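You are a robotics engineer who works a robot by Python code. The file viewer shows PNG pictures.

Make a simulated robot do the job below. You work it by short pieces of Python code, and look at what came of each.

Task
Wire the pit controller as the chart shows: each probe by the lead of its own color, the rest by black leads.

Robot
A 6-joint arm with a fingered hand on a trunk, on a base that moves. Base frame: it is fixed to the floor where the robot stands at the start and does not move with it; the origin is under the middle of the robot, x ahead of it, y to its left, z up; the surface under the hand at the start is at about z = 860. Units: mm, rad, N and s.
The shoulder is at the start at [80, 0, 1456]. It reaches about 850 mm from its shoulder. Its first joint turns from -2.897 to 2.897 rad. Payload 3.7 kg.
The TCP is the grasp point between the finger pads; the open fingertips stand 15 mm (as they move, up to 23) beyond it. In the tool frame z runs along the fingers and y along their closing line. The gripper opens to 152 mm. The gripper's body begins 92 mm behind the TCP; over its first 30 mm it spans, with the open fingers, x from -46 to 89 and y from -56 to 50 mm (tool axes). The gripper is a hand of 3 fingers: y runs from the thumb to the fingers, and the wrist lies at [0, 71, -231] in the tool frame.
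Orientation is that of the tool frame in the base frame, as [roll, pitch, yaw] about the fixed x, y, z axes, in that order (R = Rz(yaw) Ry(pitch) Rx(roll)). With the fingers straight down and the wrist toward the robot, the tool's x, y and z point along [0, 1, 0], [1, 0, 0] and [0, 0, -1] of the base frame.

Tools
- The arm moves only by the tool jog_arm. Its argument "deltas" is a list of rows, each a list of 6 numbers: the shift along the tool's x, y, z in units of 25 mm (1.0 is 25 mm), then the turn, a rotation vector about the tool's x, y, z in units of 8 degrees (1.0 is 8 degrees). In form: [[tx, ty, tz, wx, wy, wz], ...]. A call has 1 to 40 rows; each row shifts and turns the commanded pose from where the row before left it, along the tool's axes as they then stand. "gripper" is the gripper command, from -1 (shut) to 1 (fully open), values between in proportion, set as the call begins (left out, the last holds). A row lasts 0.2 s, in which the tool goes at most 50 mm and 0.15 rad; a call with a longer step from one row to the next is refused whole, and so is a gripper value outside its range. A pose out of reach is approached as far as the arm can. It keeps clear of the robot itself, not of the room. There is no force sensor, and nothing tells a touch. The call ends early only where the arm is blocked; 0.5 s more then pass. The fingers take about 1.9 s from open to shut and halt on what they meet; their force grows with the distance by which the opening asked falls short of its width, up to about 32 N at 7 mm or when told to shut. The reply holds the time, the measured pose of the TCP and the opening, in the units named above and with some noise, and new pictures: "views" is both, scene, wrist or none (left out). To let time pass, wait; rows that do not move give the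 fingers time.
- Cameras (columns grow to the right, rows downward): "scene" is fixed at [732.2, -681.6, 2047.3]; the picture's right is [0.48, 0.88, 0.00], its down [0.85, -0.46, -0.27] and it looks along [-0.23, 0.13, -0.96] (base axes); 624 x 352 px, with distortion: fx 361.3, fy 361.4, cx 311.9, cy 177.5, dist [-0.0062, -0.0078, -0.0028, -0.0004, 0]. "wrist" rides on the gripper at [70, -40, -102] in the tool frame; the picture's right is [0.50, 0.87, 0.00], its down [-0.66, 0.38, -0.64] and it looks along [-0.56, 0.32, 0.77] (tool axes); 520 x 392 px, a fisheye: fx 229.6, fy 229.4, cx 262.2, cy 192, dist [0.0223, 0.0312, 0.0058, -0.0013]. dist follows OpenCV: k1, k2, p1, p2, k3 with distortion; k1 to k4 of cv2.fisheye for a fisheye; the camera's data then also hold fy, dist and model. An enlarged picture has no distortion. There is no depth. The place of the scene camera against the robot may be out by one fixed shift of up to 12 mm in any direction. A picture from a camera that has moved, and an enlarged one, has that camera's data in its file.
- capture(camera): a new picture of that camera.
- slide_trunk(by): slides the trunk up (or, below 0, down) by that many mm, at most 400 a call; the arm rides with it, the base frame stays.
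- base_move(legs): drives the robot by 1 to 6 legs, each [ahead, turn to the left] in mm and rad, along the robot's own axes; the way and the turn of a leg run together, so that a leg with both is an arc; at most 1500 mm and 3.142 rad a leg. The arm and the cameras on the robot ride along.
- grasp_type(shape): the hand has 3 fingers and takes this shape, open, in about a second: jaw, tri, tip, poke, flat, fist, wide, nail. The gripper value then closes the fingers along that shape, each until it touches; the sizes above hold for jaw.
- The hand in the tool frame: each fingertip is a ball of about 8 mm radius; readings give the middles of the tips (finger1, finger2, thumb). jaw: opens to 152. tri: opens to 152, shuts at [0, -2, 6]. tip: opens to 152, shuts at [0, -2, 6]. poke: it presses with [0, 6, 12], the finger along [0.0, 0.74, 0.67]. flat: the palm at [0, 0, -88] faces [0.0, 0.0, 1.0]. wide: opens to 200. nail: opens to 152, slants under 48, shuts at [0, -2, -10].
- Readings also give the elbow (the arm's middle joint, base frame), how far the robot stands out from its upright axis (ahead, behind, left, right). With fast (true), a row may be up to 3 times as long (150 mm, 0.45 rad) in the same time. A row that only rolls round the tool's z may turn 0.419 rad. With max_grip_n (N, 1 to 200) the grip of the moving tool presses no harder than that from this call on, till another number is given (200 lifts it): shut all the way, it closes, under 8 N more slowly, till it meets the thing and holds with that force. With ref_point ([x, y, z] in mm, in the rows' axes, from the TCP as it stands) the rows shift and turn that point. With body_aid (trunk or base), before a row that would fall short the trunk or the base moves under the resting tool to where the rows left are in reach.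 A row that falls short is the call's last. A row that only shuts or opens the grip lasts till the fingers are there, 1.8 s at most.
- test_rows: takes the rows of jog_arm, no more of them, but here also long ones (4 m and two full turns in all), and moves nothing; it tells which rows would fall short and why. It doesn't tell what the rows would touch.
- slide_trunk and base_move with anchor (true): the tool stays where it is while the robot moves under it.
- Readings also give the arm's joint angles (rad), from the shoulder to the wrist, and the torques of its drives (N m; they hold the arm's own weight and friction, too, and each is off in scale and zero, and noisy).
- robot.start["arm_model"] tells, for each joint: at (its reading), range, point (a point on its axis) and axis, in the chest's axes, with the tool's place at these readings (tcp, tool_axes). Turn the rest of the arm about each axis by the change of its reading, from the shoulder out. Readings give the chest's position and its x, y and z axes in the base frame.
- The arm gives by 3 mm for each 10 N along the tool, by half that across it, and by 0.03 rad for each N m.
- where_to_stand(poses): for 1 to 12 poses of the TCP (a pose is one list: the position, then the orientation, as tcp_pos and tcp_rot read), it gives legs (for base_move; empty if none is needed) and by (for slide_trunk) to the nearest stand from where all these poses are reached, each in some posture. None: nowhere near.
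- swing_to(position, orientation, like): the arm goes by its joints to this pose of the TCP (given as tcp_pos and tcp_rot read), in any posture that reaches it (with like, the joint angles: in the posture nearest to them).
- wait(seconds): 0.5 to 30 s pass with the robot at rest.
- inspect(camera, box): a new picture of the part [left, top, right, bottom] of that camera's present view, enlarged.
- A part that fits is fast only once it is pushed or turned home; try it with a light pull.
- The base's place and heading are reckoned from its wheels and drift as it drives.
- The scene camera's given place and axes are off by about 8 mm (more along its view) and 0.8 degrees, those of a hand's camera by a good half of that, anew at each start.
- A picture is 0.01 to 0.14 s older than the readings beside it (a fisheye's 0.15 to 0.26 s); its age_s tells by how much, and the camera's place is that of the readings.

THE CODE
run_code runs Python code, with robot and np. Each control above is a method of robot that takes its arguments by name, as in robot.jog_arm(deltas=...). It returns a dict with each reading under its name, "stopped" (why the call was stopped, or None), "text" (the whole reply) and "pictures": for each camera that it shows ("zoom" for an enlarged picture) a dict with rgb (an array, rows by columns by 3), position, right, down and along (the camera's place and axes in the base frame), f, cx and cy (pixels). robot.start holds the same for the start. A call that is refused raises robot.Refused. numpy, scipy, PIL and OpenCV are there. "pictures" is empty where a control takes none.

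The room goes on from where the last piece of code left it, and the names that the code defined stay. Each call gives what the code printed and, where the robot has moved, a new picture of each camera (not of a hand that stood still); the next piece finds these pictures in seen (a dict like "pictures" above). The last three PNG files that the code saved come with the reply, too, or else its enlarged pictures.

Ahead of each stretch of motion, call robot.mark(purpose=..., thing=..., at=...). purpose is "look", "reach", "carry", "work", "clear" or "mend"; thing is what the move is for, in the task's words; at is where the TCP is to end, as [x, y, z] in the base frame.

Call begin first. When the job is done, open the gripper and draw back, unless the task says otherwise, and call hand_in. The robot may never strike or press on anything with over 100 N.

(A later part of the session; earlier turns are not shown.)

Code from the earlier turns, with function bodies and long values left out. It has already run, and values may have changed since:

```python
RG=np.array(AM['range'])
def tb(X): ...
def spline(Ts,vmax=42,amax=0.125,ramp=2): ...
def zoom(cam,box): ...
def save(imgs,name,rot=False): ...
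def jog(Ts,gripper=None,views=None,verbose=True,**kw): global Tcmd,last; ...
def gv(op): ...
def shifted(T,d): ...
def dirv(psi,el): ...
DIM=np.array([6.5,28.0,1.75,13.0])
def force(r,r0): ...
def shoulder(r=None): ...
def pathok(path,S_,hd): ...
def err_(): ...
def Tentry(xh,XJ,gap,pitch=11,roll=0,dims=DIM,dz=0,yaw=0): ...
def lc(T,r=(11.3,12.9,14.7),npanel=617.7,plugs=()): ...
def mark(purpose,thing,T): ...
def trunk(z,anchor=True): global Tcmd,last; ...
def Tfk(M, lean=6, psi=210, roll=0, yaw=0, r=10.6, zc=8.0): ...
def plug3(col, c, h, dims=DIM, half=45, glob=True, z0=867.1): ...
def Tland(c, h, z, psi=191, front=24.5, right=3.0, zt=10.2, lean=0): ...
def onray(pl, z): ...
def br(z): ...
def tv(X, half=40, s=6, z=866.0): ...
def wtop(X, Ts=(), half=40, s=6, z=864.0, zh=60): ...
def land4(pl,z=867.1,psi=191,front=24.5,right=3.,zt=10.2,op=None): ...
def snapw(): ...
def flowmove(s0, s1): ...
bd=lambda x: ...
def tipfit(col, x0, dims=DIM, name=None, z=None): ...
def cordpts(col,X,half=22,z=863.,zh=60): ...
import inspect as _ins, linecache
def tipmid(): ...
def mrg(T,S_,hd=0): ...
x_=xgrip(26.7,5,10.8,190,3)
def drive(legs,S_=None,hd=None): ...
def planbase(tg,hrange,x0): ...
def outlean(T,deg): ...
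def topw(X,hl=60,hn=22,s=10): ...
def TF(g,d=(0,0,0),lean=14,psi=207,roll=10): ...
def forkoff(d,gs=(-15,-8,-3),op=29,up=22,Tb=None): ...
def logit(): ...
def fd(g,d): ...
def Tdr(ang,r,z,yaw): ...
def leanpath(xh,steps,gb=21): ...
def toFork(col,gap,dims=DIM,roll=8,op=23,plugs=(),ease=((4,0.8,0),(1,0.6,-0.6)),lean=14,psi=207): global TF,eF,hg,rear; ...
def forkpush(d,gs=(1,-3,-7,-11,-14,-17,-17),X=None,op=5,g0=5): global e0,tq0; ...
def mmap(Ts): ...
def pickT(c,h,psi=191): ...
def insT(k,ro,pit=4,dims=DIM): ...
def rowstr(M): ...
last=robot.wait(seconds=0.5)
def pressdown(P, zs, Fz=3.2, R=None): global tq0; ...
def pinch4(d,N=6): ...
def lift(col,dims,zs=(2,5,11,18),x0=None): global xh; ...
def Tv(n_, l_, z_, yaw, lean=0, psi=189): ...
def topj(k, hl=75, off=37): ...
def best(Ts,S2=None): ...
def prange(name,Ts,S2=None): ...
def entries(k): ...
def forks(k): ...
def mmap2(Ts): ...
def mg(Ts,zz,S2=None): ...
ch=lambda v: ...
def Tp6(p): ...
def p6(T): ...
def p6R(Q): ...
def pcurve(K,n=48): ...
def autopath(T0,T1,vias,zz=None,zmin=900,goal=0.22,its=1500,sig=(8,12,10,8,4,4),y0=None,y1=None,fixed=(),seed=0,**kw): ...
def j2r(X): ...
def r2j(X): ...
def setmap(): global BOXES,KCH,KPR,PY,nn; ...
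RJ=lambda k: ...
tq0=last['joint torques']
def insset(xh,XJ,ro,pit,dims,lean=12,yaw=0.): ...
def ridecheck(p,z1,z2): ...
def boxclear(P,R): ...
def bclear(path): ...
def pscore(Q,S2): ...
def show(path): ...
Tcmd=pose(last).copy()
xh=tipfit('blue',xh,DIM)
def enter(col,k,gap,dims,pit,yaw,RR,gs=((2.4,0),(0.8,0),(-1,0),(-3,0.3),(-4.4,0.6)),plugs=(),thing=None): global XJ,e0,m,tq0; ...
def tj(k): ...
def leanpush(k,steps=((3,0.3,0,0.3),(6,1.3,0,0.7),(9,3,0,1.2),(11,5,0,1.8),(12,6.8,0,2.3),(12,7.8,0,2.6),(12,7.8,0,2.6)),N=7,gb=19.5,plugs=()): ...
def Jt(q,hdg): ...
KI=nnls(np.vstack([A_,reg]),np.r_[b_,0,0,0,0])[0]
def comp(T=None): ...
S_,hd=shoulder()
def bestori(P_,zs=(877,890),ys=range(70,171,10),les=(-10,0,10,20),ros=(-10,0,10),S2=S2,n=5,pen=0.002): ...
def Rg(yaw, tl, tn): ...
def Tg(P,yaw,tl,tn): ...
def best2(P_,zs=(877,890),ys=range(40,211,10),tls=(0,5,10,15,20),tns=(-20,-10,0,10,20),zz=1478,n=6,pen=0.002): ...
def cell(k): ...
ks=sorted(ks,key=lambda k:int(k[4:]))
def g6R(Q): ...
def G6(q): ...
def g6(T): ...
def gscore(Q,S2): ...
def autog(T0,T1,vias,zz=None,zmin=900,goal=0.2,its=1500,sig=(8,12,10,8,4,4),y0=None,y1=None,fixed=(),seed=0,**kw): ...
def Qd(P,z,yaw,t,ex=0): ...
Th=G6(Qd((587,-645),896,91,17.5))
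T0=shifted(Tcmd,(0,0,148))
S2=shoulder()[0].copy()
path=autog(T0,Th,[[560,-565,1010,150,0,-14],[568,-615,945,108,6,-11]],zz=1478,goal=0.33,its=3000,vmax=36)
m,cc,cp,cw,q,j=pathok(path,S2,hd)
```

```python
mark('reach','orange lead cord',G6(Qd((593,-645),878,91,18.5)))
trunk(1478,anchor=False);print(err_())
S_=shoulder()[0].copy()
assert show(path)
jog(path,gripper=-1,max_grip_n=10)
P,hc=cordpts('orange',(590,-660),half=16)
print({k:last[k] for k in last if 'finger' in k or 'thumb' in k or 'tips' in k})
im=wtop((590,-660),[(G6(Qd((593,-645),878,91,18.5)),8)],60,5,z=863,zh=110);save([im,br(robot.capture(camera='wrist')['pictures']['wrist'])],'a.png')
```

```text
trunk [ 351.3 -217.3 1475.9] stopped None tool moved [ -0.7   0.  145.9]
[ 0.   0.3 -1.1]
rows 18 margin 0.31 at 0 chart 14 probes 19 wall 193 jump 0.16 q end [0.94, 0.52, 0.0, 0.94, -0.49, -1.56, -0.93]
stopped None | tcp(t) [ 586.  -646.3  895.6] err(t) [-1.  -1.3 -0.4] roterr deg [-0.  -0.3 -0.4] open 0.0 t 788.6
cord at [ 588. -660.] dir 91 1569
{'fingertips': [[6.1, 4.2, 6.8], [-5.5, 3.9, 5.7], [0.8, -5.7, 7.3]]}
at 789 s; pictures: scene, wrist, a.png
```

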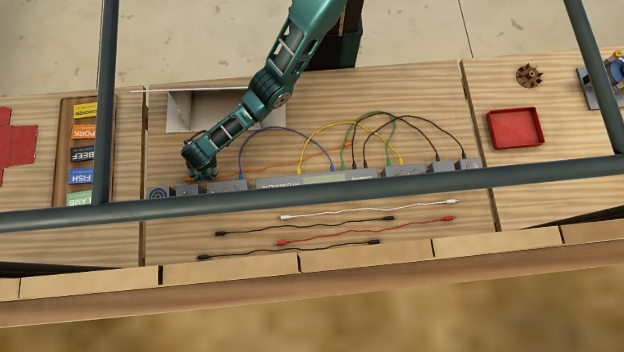

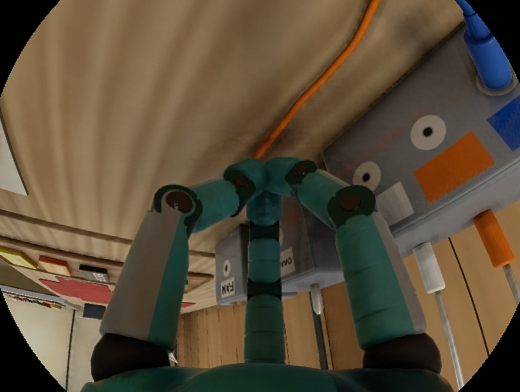

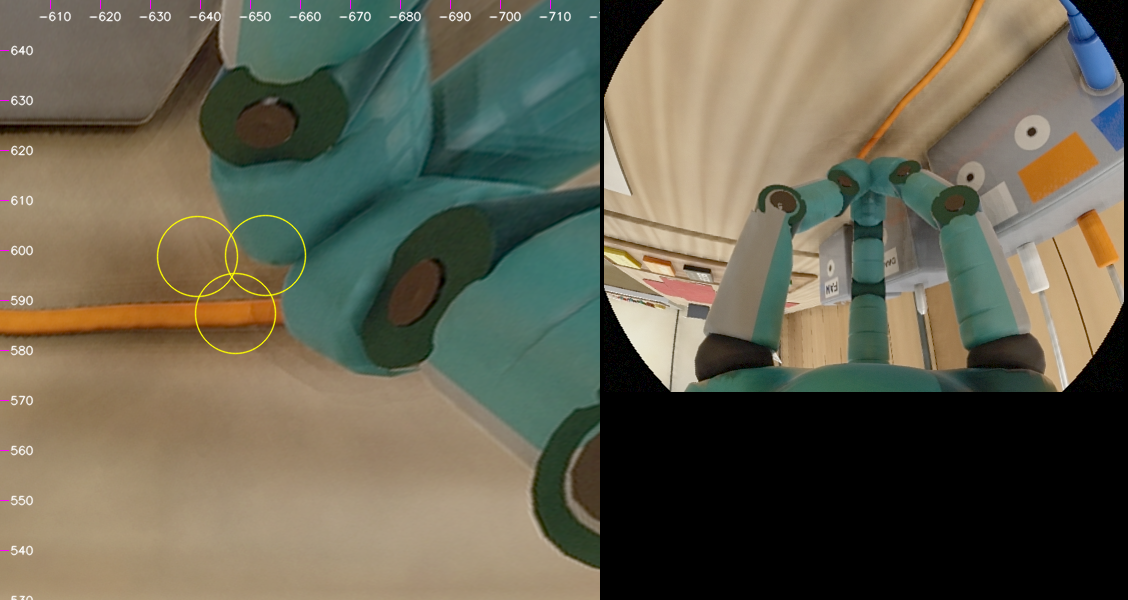

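```python
mark('work','orange lead cord',G6(Qd((526,-607),877,99,0)))
pressdown(np.array([587.3,-646.]),(884,880,878.2,876.8,875.5))
print(last['fingertips'])
save([br(zoom('wrist',[200,110,330,220])),wtop((588,-640),[],40,6,z=863,zh=70)],'a.png')
```

```text
z 880.0 [ 588.3 -643.9  879.8] [0.2 0.6 1.5]
z 878.2 [ 588.9 -643.9  878.3] [0.1 0.6 0.8]
z 876.8 [ 588.8 -643.9  878. ] [ 0.1 -0.7 -3.1]
z 875.5 [ 588.7 -644.   877.8] [ 1.  -0.8 -4.2]
[[6.1, 4.2, 6.8], [-5.5, 3.9, 5.7], [0.0, -6.1, 6.0]]
at 792 s; pictures: scene, wrist, a.png
```

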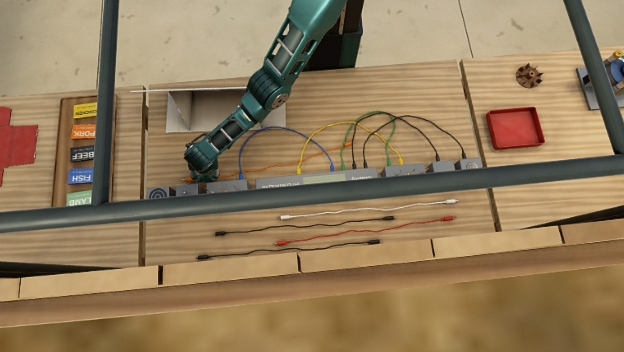

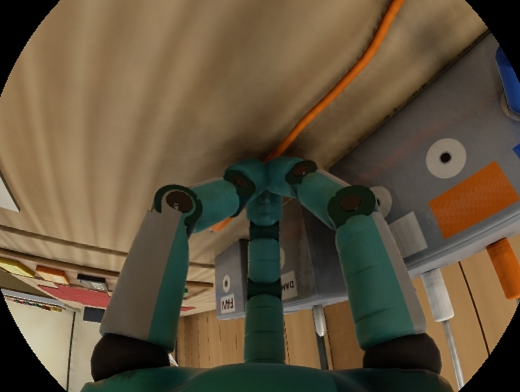

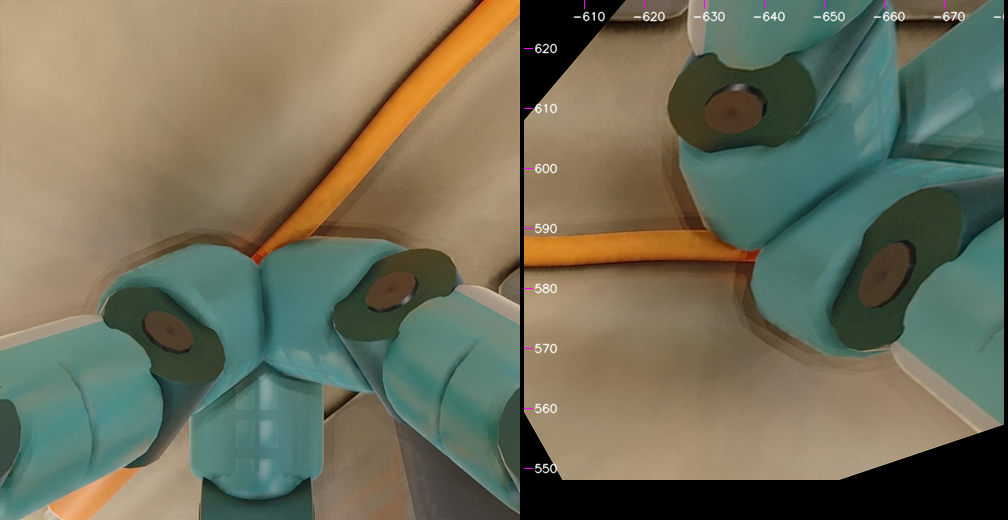

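```python
q0=g6(Tcmd);print(q0,err_())
z0=q0[2]
K=np.array([q0,Qd((575,-644),z0+0.2,92,14),Qd((558,-639),z0,97,9.5),Qd((539,-628),z0-0.2,100,4.5),Qd((526,-606),z0-0.3,99,0)])
Q,L=pcurve(K,30);Ts=[G6(q) for q in Q];Ts[0]=Tcmd.copy()
path=spline(Ts,vmax=11,ramp=1);assert show(path);print(bclear(path).round(0))
jog(path,gripper=-1);print(force(last,tq0))
save([wtop((550,-620),[],80,4,z=863,zh=130),tv((560,-620),80,4)],'a.png')
```

```text
[ 588.3 -644.7  875.9   91.    13.6  -11. ] [0.5 0.7 1.9]
rows 9 margin 0.35 at 2 chart 18 probes 42 wall 251 jump 0.06 q end [0.95, 0.53, 0.0, 0.8, -0.63, -1.65, -1.1]
[11. 18. 24. 30. 36. 42. 47. 50. 52.]
stopped None | tcp(t) [ 527.6 -608.1  877.8] err(t) [ 1.6 -2.1  2.2] roterr deg [-0.5 -0.  -0.1] open 0.0 t 793.9
[-0.7  3.6 -1.9]
at 794 s; pictures: scene, wrist, a.png
```

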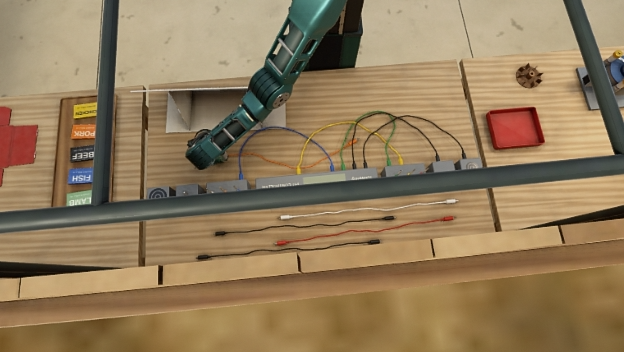

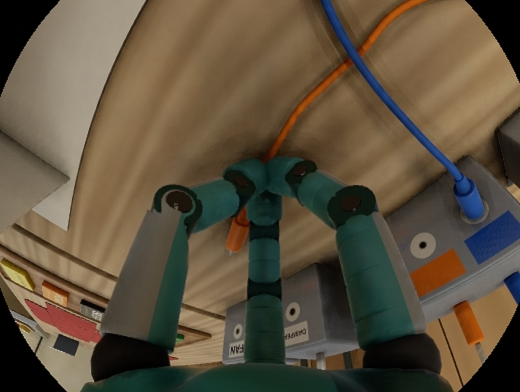

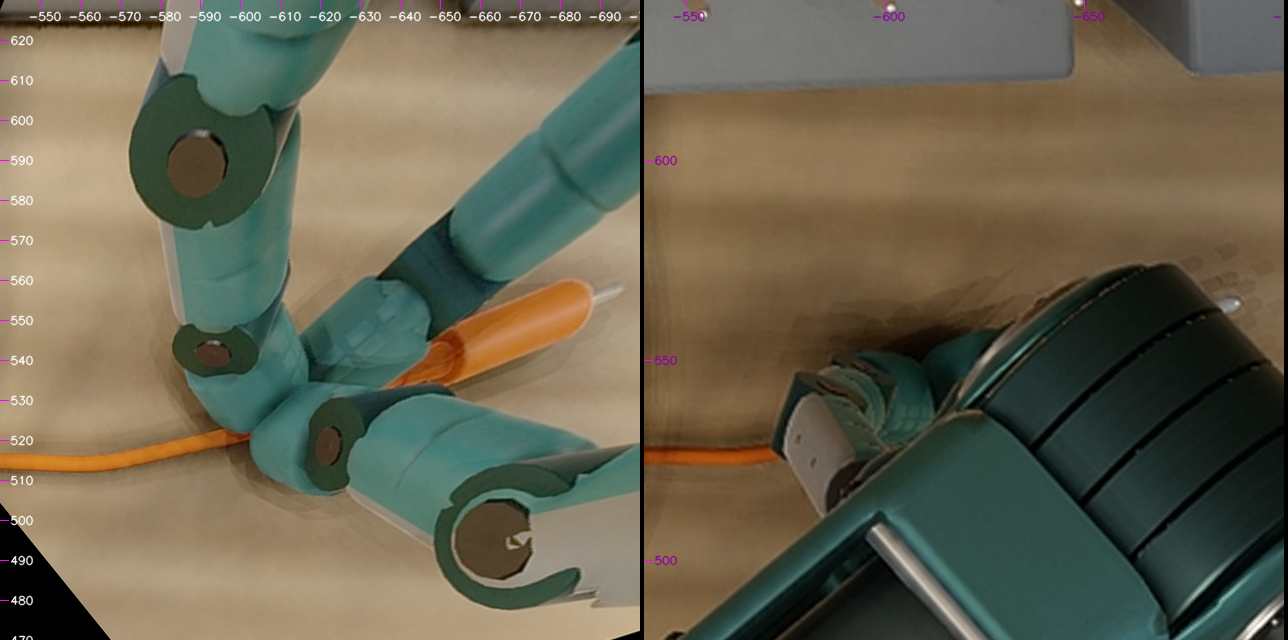

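```python
c=np.array([544.5,-661.]);h=-66.
print(mg(pickT(c,h),1476))
Th=shifted(Tland(c,h,867.1,191,26,3,10),(0,0,15))
mark('reach','orange lead, right plug',shifted(Th,(0,0,-17)))
T1=shifted(Tcmd,(0,0,7));path=[T1]+spline([T1,shifted(Tcmd,(4,-12,16)),Th],vmax=20,ramp=1);assert show(path)
jog(path,gripper=gv(29))
pl=plug3('orange',c,h,z0=867.1,glob=True)
Tl=Tland(onray(pl,867.1),pl['h'],867.1,191,26.5,3,9.5);print(mg(pickT(pl['c'],pl['h']),1476))
save([pl['im'],wtop(pl['c']-[5,-10],[(Tl,22.5),(Tl,13)],45,6,z=863,zh=80)],'a.png')
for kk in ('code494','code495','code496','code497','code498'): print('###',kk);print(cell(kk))
```

```text
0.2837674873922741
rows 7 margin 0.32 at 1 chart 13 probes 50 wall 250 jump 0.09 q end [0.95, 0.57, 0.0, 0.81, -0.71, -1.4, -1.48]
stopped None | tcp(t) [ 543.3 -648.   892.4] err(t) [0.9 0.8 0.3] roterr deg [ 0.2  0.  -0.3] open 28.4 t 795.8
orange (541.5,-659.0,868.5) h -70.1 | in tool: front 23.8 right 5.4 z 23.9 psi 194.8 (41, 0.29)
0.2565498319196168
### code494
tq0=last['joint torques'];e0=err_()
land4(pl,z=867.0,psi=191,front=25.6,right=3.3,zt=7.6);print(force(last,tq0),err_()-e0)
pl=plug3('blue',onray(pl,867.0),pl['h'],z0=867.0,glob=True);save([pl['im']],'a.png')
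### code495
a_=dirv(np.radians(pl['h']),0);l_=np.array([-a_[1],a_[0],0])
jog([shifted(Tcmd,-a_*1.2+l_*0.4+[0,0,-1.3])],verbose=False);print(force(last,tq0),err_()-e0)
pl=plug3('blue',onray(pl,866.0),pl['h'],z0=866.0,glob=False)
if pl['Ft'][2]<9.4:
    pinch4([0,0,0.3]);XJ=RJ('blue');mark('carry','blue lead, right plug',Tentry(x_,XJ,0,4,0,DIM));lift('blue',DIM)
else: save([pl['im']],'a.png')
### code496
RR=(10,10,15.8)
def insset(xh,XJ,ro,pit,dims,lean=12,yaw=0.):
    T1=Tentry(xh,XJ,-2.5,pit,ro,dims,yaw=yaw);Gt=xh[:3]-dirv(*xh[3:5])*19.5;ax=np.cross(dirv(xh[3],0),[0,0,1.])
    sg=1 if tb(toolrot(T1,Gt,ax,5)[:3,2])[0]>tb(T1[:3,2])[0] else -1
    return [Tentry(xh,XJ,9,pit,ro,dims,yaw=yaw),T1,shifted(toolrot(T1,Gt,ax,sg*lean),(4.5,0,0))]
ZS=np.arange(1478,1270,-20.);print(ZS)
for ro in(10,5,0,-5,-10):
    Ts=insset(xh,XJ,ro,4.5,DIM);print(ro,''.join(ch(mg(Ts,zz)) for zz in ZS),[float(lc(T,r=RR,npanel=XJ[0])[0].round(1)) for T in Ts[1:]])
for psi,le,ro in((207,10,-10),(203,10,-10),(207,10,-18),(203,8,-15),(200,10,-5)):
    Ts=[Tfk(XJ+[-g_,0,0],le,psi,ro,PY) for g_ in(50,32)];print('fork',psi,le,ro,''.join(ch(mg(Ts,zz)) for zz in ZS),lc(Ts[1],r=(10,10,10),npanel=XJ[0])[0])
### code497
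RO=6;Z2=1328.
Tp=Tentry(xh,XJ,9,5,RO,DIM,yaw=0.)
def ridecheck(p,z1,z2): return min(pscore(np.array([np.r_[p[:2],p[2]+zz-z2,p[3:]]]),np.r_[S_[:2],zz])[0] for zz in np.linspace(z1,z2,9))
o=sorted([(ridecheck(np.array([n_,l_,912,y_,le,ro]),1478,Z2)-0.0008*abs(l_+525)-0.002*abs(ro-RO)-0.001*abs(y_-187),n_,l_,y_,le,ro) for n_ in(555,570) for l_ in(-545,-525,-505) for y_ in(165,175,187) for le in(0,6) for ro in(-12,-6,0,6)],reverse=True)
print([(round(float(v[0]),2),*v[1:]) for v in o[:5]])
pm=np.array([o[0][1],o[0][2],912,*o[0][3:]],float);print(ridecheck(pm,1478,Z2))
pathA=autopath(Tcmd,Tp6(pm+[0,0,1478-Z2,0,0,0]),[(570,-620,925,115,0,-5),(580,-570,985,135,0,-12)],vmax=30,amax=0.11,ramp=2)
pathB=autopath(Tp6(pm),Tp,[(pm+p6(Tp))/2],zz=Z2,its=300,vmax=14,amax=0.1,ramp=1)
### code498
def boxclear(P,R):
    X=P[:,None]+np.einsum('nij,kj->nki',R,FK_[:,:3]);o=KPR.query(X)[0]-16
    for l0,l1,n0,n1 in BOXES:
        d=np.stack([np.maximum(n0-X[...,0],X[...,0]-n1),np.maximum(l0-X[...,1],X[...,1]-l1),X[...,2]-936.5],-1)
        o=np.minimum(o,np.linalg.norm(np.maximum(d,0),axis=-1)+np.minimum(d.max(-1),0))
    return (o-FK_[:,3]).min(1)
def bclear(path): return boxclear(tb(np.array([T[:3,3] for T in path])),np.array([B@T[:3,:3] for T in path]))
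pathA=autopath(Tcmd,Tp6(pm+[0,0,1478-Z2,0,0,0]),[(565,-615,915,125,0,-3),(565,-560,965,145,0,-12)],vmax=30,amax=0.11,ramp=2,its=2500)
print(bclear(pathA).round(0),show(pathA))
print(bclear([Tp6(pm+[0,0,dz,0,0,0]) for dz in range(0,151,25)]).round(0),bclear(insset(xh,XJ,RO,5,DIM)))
at 796 s; pictures: scene, wrist, a.png
```

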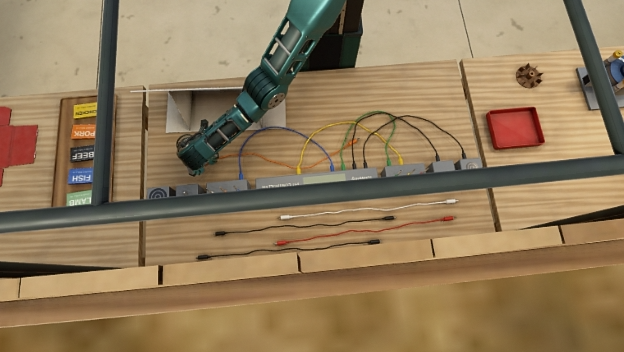

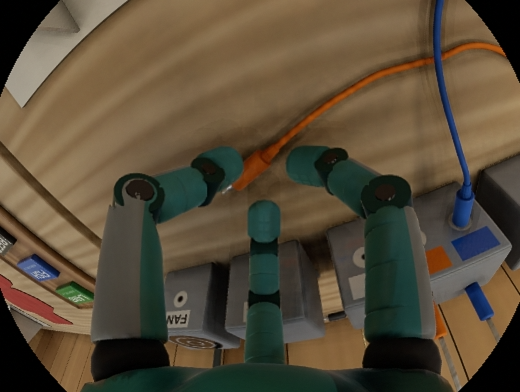

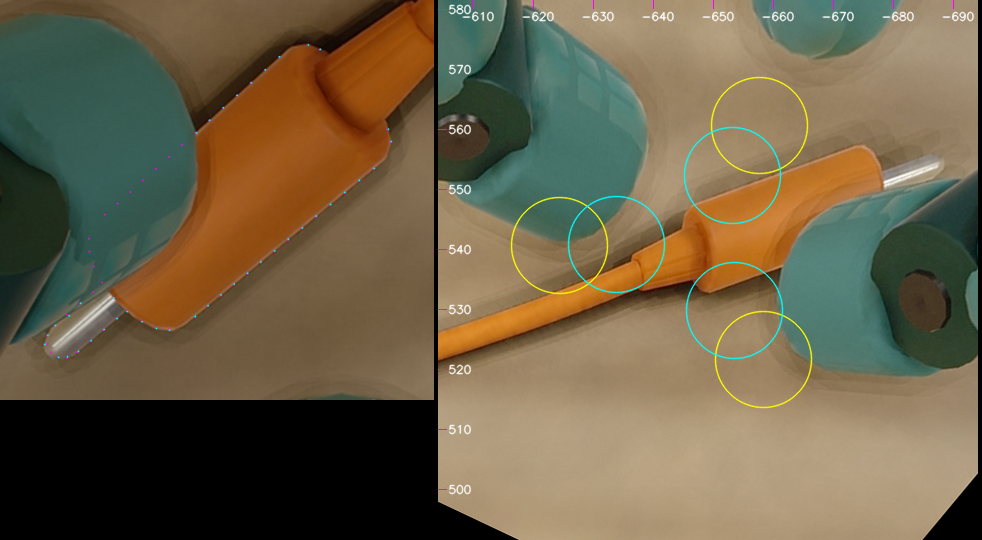

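```python
tq0=last['joint torques'];e0=err_()
land4(pl,z=866.6,psi=191,front=25.6,right=3.3,zt=7.6);print(force(last,tq0),err_()-e0)
pl=plug3('orange',onray(pl,866.6),pl['h'],z0=866.6,glob=True);save([pl['im']],'a.png')
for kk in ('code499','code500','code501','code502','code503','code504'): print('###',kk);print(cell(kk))
```

```text
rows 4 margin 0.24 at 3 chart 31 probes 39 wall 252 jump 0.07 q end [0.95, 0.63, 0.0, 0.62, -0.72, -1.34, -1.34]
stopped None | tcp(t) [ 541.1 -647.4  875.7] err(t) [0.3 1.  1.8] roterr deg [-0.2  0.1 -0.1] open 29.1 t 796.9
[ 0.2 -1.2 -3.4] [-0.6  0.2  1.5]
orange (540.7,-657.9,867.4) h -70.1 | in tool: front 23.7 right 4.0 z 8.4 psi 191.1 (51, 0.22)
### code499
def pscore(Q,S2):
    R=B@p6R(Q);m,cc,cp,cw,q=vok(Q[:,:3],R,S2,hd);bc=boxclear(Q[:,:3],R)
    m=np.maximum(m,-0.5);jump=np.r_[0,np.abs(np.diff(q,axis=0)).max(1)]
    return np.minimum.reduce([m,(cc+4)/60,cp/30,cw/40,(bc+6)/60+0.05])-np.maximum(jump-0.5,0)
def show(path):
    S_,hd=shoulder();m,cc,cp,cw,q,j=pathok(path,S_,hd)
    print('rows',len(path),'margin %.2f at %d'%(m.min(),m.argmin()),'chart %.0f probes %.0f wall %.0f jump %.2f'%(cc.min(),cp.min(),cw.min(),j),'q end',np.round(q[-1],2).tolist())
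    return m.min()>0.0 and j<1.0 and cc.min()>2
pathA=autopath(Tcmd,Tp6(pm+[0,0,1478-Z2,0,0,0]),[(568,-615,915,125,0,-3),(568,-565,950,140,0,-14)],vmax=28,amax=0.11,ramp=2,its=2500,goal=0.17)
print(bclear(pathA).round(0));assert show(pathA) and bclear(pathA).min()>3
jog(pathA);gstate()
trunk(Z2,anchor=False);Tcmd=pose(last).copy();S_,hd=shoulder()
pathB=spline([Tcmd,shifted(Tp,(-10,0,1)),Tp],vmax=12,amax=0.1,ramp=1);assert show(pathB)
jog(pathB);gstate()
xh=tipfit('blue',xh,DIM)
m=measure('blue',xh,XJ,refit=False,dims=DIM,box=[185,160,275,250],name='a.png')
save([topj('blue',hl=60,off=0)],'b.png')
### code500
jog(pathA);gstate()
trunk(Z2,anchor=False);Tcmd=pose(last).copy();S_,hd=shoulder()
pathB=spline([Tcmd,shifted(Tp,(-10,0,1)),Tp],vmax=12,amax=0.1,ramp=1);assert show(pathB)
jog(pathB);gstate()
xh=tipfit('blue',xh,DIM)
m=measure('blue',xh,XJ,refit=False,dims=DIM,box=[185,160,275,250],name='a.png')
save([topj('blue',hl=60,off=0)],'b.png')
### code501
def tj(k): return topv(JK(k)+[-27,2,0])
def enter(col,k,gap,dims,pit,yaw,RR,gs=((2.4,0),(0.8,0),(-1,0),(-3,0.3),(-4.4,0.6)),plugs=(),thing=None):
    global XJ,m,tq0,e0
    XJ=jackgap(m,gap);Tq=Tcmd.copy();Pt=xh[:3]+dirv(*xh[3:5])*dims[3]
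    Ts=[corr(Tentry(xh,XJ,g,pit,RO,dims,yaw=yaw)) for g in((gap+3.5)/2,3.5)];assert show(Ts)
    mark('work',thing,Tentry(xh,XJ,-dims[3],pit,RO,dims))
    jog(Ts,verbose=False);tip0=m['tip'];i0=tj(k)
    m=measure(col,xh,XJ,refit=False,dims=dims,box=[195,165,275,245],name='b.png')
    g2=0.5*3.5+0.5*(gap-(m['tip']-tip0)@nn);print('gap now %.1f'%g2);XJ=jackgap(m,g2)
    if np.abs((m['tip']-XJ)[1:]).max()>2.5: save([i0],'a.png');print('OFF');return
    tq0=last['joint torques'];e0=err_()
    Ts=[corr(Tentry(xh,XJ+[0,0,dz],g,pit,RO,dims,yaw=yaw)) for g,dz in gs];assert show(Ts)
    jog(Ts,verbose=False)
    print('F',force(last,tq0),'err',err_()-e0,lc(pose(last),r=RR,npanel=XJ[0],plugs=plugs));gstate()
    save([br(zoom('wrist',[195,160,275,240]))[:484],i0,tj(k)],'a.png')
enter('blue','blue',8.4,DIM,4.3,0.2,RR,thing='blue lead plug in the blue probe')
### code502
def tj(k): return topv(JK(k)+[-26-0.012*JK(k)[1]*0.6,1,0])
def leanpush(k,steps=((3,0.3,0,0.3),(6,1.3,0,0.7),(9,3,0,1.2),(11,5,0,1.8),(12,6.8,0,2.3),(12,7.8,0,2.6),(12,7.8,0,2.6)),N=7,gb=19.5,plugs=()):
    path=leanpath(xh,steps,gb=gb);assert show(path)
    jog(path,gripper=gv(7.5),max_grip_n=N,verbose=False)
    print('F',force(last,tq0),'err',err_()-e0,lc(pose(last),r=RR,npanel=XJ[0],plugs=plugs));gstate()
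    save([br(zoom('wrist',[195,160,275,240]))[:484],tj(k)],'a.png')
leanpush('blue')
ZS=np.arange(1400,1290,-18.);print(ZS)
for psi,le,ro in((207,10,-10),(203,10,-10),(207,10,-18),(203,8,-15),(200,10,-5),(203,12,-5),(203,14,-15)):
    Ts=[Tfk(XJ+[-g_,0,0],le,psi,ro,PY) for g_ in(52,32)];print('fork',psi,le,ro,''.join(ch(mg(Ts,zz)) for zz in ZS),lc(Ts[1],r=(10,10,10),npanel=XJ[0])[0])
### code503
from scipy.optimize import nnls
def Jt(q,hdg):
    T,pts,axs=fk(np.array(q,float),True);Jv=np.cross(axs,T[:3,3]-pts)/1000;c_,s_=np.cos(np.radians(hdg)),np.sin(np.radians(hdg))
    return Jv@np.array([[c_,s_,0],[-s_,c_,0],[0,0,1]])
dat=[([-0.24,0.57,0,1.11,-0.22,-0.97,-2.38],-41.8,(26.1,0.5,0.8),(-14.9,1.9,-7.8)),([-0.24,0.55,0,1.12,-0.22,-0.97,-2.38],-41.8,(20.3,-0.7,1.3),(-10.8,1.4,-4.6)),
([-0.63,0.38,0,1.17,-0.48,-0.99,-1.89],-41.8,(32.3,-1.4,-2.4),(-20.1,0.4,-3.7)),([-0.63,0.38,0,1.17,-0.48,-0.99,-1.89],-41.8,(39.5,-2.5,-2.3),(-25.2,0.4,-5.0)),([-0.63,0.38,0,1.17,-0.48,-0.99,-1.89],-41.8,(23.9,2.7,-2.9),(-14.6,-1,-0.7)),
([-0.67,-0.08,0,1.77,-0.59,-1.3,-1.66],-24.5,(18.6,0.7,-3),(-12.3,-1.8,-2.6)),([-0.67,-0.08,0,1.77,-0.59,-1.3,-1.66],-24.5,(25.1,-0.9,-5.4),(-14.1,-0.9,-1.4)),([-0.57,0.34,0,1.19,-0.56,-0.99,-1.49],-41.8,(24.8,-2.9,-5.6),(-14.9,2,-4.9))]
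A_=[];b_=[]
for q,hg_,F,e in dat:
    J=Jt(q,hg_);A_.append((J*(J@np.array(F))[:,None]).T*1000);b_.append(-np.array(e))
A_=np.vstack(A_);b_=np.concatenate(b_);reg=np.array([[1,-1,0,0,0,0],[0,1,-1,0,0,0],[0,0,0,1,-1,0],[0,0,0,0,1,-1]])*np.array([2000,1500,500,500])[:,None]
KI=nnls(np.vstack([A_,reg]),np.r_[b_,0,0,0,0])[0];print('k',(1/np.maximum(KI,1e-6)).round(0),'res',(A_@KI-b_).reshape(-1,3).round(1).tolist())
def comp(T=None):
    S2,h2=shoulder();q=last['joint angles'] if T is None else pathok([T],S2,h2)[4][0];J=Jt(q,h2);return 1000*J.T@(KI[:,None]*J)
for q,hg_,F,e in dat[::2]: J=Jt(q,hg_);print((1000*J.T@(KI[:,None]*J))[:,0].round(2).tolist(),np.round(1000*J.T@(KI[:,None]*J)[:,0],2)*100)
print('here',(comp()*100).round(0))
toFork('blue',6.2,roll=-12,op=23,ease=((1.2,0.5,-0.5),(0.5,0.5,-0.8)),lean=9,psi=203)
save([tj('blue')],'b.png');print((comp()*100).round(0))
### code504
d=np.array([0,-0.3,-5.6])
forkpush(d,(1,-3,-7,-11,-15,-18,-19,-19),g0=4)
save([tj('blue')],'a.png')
at 797 s; pictures: scene, wrist, a.png
```

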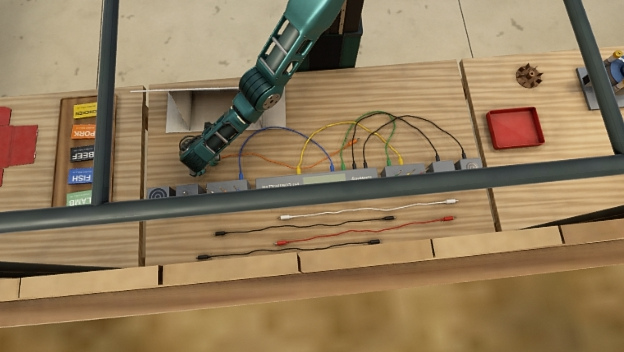

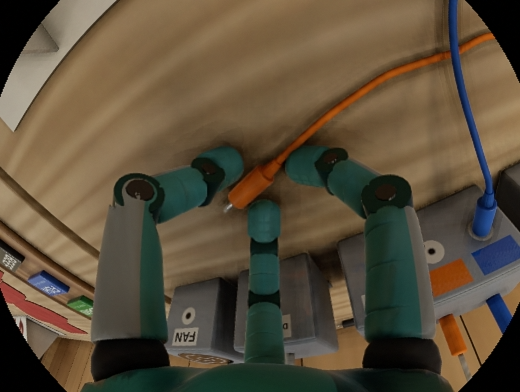

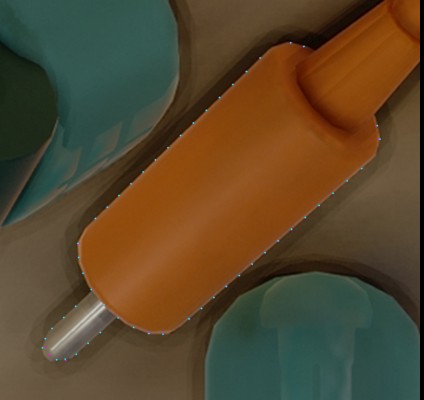

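```python
a_=dirv(np.radians(pl['h']),0);l_=np.array([-a_[1],a_[0],0])
jog([shifted(Tcmd,-a_*2.0-l_*0.5+[0,0,-0.2])],verbose=False);print(force(last,tq0),err_()-e0)
pl=plug3('orange',pl['c'],pl['h'],z0=pl['z'],glob=False)
if pl['Ft'][2]<9.3 and np.linalg.norm(pl['Ft'][:2])>24.3:
    pinch4([0,0,0.3]);XJ=RJ('orange');mark('carry','orange lead, right plug',Tentry(x_,XJ,0,4,0,DIM));lift('orange',DIM)
else: save([pl['im']],'a.png')
```

```text
[-0.6  0.7 -4.7] [ 0.4 -1.1  1.7]
orange (540.6,-657.6,867.5) h -70.2 | in tool: front 23.7 right 4.0 z 8.4 psi 191.2 (50, 0.22)
at 797 s; pictures: scene, wrist, a.png
```

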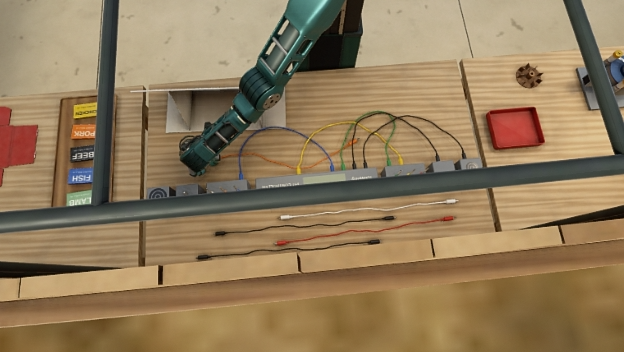

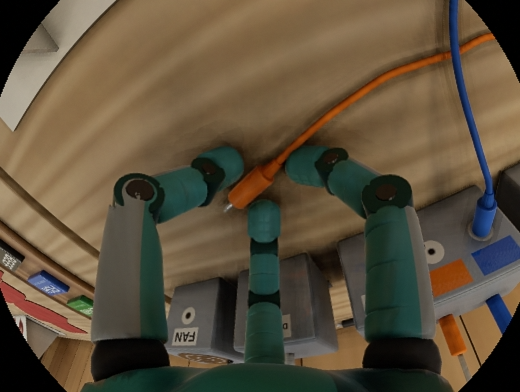

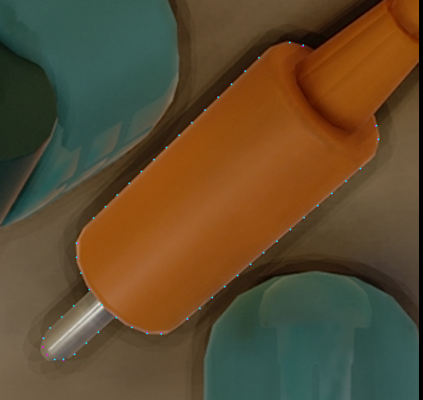

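```python
pinch4(-a_*0.3+[0,0,0.3]);XJ=RJ('orange');mark('carry','orange lead, right plug',Tentry(x_,XJ,0,4,0,DIM));lift('orange',DIM)
```

```text
shut open 18.5 tips [[10.8, 5.8, 3.0], [-12.1, 7.2, 3.8], [-0.3, -15.9, 5.5]] d23 26.0 z 873.6 err -0.4
[ 0.4  1.  -1. ]
rows 4 margin 0.28 at 0 chart 27 probes 41 wall 253 jump 0.05 q end [0.95, 0.57, 0.0, 0.8, -0.71, -1.43, -1.42]
up open 18.5 tips [[9.1, 5.6, 2.3], [-10.4, 6.1, 3.5], [-0.3, -15.9, 5.5]] d23 24.3 z 891.6 err -0.4
front 26.5 right 5.6 z 9.6 psi 186.9 el 0.8 (27, 0.42) tip [-38.5 -10.3   9.8]
at 800 s; pictures: scene, wrist, b.png, a.png
```

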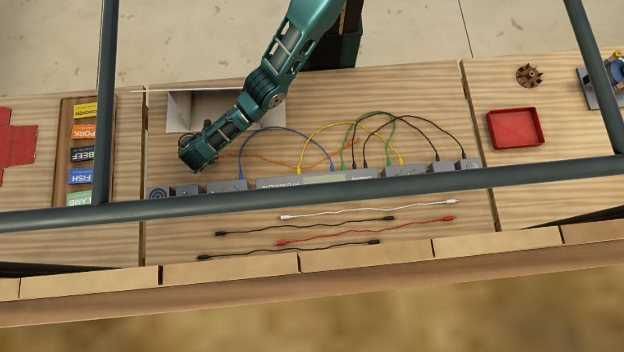

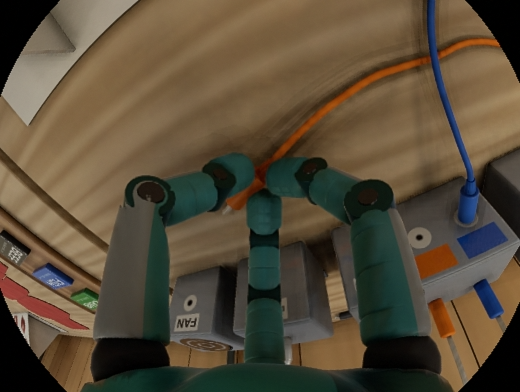

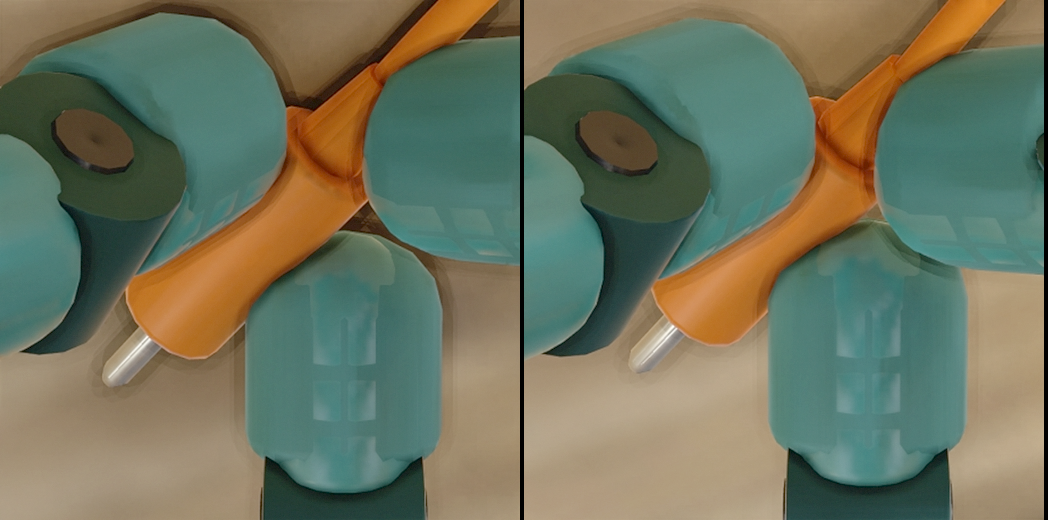

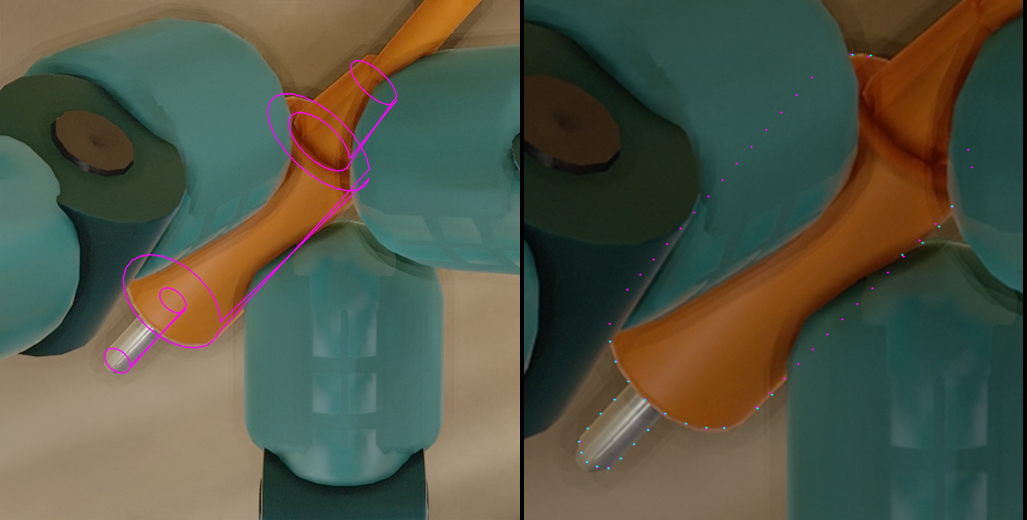

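```python
RR=(10,10,15.8);PL=(RJ('blue')[1],)
ZS=np.arange(1478,1270,-20.);print(ZS)
for ro in(15,10,5,0,-5,-10,-15):
    Ts=insset(xh,XJ,ro,4.5,DIM);print(ro,''.join(ch(mg(Ts,zz)) for zz in ZS),[lc(T,r=RR,npanel=XJ[0],plugs=PL).round(1).tolist() for T in Ts[1:]])
for psi,le,ro in((207,10,-10),(203,10,-10),(203,9,-12),(200,10,-5),(200,9,0),(197,9,0),(203,12,-5)):
    Ts=[Tfk(XJ+[-g_,0,0],le,psi,ro,PY) for g_ in(52,32)];print('fork',psi,le,ro,''.join(ch(mg(Ts,zz)) for zz in ZS),lc(Ts[1],r=(10,10,10),npanel=XJ[0],plugs=PL))
```

```text
[1478. 1458. 1438. 1418. 1398. 1378. 1358. 1338. 1318. 1298. 1278.]
15 ........... [[1.1, 29.8, 15.3], [5.6, 28.6, 15.3]]
10 ........000 [[0.5, 30.6, 14.6], [5.2, 29.5, 14.7]]
5 ......01122 [[-0.6, 31.5, 13.6], [4.6, 28.7, 13.8]]
0 .....012222 [[-1.6, 31.3, 12.4], [4.0, 27.9, 12.6]]
-5 .....012322 [[-3.1, 30.5, 10.3], [3.1, 27.1, 10.9]]
-10 ...01223332 [[-4.7, 29.7, 7.8], [2.1, 26.3, 8.4]]
-15 .0112234332 [[-6.7, 28.9, 5.3], [0.8, 25.6, 5.8]]
fork 207 10 -10 ........... [ 9.6 31.3  8.8]
fork 203 10 -10 ........... [ 7.4 31.2  9.2]
fork 203 9 -12 .....0..... [ 5.9 31.4  8.2]
fork 200 10 -5 ......00000 [ 7.2 31.2 12.2]
fork 200 9 0 ......00000 [ 7.4 31.7 14.6]
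fork 197 9 0 ......01111 [ 6.1 31.7 15. ]
fork 203 12 -5 ........... [10.3 30.8 11.9]
at 800 s; pictures: none, as the robot has not moved
```

```python
print(RG.round(2).tolist())
for zz in(1340,1300,1270):
  for psi,le,ro in((203,9,-12),(200,9,0),(197,9,0),(197,7,-5),(194,8,-5),(200,7,-10),(197,9,5),(200,9,8)):
    Ts=[Tfk(XJ+[-g_,0,0],le,psi,ro,PY) for g_ in(52,32,18)];m_,cc,cp,cw,q,j=pathok(Ts,np.r_[S_[:2],zz],hd)
    print(zz,psi,le,ro,m_.round(2),cc.round(0),cp.round(0),q[1].round(2).tolist(),lc(Ts[1],r=(10,10,10),npanel=XJ[0],plugs=PL),'comp',(1000*Jt(q[1],hd).T@(KI[:,None]*Jt(q[1],hd)))[:,0].round(2))
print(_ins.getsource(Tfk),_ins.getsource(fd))
```

```text
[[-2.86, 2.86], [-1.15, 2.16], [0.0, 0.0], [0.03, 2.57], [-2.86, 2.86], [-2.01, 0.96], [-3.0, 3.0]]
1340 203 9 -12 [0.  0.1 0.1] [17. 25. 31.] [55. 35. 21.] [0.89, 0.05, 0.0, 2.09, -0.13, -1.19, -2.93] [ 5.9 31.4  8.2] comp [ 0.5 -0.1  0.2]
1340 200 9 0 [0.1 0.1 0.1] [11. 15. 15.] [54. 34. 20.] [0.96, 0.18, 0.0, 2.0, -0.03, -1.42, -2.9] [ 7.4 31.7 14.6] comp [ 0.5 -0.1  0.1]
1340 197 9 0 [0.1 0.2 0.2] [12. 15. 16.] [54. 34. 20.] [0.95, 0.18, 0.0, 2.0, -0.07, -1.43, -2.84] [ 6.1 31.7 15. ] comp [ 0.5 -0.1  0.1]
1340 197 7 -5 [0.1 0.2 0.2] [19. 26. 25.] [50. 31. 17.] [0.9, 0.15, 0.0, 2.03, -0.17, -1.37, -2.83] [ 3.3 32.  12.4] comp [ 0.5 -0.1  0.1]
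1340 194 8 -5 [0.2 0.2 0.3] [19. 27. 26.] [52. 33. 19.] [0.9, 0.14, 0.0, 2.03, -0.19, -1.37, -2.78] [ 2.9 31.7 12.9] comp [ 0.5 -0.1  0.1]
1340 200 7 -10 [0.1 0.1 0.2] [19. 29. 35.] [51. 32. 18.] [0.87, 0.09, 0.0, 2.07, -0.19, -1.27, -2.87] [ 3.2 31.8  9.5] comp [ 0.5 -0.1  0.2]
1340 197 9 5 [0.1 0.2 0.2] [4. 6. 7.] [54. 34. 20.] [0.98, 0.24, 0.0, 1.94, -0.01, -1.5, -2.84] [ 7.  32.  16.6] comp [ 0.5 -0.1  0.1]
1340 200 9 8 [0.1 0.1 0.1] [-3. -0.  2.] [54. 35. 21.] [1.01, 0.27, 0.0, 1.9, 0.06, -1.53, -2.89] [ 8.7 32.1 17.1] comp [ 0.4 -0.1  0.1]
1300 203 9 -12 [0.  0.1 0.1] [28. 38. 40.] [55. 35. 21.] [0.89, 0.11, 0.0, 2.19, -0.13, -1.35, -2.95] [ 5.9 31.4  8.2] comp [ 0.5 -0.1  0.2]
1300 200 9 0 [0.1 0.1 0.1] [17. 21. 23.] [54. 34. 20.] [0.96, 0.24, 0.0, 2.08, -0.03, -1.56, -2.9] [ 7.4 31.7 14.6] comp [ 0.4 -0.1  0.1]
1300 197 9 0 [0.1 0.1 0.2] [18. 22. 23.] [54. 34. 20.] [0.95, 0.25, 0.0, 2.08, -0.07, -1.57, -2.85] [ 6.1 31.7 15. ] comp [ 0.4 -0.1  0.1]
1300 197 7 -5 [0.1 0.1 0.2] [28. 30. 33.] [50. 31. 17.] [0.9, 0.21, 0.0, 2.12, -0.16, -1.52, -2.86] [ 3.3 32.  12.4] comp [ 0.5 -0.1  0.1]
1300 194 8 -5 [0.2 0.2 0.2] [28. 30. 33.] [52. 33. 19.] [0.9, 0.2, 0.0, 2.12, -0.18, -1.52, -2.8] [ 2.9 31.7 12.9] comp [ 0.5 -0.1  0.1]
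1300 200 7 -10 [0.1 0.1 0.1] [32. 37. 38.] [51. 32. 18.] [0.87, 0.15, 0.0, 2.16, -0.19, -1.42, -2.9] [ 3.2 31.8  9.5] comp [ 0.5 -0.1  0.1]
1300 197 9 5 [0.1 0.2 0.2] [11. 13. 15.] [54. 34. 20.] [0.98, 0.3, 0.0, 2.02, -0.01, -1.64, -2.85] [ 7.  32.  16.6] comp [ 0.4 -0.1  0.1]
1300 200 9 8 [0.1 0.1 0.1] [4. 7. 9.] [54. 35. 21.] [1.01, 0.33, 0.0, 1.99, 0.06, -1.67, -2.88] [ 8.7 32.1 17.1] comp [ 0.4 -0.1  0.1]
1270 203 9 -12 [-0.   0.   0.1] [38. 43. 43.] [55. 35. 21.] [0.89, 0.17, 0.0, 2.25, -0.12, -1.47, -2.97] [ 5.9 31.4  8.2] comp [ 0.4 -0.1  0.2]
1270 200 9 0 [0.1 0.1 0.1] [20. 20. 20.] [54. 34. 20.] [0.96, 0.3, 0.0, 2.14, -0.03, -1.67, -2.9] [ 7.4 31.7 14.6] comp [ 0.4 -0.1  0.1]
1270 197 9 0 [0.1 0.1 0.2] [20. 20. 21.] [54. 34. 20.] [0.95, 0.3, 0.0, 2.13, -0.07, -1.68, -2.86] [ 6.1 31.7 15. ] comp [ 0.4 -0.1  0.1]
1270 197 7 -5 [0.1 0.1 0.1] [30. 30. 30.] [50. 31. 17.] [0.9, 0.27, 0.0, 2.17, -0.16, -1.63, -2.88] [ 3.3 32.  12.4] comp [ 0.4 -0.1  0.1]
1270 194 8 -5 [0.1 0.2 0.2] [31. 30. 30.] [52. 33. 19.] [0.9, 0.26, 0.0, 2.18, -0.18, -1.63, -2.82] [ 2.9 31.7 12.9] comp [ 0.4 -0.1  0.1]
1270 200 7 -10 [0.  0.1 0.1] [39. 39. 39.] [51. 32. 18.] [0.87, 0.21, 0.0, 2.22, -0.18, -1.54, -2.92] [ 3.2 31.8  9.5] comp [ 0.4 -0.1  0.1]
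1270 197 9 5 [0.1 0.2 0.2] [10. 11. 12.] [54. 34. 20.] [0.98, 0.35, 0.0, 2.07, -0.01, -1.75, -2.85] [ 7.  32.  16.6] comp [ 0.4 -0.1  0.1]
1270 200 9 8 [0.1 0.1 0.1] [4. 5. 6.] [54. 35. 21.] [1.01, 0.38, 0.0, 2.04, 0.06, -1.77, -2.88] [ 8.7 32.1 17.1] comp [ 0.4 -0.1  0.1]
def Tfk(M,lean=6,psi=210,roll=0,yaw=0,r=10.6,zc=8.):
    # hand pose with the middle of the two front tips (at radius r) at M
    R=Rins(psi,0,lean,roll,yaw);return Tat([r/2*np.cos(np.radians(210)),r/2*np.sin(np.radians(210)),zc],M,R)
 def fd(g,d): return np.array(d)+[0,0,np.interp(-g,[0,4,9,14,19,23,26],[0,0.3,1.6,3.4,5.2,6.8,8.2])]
at 800 s; pictures: none, as the robot has not moved
```

```python
print([ (j['range']) for j in robot.start['arm_model']['joints']] if 'joints' in robot.start['arm_model'] else robot.start['arm_model'].keys())
RO=2;Z2=1305.
Tp=Tentry(xh,XJ,9,5,RO,DIM,yaw=0.);print(g6(Tp))
def ride2(q,z1,z2,dz):
    # TCP sinks by dz while the trunk goes from z1 to z2
    return min(gscore([np.r_[q[:2],q[2]+dz*(zz-z2)/(z1-z2),q[3:]]],np.r_[S_[:2],zz])[0] for zz in np.linspace(z1,z2,7))
for dz in(0,171):
    o=sorted([(ride2(np.array([n_,l_,z_,y_,le,ro]),1476,Z2,dz)-0.0006*abs(l_+565)-0.002*abs(ro-RO)-0.001*abs(y_-187),n_,l_,z_,y_,le,ro) for n_ in(545,565) for l_ in(-580,-560) for z_ in((915,945) if dz==0 else (912,)) for y_ in(150,165,175,187) for le in(-6,0,6) for ro in(-22,-15,-8,0)],reverse=True)
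    print(dz,[(round(float(v[0]),2),*v[1:]) for v in o[:5]])
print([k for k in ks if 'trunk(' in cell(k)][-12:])
```

```text
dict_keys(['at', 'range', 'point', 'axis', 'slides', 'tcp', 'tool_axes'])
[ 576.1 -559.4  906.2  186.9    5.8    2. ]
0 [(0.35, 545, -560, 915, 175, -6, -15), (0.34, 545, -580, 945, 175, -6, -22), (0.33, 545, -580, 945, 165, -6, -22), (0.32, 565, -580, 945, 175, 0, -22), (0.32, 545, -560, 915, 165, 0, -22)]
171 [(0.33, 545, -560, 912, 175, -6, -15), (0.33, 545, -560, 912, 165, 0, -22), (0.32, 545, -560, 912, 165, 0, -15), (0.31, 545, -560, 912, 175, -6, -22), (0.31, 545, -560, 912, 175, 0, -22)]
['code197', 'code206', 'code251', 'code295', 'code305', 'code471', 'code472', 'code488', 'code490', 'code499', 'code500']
at 800 s; pictures: none, as the robot has not moved
```

```python
print(robot.start['arm_model']['range'])
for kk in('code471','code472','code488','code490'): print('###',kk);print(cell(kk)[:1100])
q=np.array([550,-565,920,172,-4,-17.])
for zz in (1476,1440,1400,1360,1320,1305):
    m_,cc,cp,cw,qq,j=pathok([G6(q)],np.r_[S_[:2],zz],hd);print(zz,m_.round(2),cc.round(0),np.round(qq[0],2).tolist())
print(lc(G6(q),r=RR,npanel=625,plugs=PL))
```

```text
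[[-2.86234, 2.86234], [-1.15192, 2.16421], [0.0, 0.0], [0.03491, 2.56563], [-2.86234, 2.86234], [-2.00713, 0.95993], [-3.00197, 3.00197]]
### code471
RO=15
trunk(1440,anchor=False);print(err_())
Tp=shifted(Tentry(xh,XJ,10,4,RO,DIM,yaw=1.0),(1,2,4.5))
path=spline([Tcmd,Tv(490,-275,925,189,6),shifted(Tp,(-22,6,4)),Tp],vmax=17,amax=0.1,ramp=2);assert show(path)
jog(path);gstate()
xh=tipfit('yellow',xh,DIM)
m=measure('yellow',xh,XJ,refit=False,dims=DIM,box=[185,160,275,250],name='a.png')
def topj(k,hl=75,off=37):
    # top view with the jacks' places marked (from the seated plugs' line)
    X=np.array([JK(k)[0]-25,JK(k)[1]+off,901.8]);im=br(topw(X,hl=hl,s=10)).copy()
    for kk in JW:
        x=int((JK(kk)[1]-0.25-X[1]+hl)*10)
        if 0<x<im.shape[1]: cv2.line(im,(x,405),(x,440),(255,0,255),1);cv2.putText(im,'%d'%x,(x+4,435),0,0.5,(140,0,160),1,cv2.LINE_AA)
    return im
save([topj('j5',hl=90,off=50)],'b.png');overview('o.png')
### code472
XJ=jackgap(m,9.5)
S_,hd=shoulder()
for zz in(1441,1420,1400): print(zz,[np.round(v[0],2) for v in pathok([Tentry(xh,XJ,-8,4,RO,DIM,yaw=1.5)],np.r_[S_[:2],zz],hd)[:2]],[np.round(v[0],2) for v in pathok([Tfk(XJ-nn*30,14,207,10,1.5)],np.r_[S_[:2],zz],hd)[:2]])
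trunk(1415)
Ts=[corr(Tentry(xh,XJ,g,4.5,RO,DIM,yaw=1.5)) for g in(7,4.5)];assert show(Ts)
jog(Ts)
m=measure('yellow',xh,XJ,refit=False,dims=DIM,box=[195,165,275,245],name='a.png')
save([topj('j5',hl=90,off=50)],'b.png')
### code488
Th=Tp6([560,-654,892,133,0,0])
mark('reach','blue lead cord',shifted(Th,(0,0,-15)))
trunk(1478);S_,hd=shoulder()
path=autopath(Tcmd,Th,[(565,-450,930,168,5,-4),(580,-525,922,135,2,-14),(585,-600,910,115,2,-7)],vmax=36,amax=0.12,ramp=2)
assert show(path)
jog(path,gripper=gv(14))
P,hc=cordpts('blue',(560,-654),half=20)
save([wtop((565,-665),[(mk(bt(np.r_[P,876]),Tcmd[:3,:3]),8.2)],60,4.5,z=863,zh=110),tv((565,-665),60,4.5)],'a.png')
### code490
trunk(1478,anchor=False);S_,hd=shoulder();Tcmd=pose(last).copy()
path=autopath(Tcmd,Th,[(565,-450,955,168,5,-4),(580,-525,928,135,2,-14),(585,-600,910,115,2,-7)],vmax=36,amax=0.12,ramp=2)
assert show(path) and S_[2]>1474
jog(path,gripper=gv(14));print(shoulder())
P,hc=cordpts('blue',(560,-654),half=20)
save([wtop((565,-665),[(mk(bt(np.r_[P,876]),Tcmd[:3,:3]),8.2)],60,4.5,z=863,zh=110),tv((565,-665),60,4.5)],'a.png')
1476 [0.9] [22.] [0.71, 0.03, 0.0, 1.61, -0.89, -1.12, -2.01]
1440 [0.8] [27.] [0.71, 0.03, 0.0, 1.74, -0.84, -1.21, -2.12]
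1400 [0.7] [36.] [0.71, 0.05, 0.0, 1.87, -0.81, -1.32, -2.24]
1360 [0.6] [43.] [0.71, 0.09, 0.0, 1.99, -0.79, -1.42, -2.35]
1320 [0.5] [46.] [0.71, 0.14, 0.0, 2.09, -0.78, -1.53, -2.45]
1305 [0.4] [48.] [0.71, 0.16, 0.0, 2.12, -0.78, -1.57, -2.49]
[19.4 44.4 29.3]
at 800 s; pictures: none, as the robot has not moved
```

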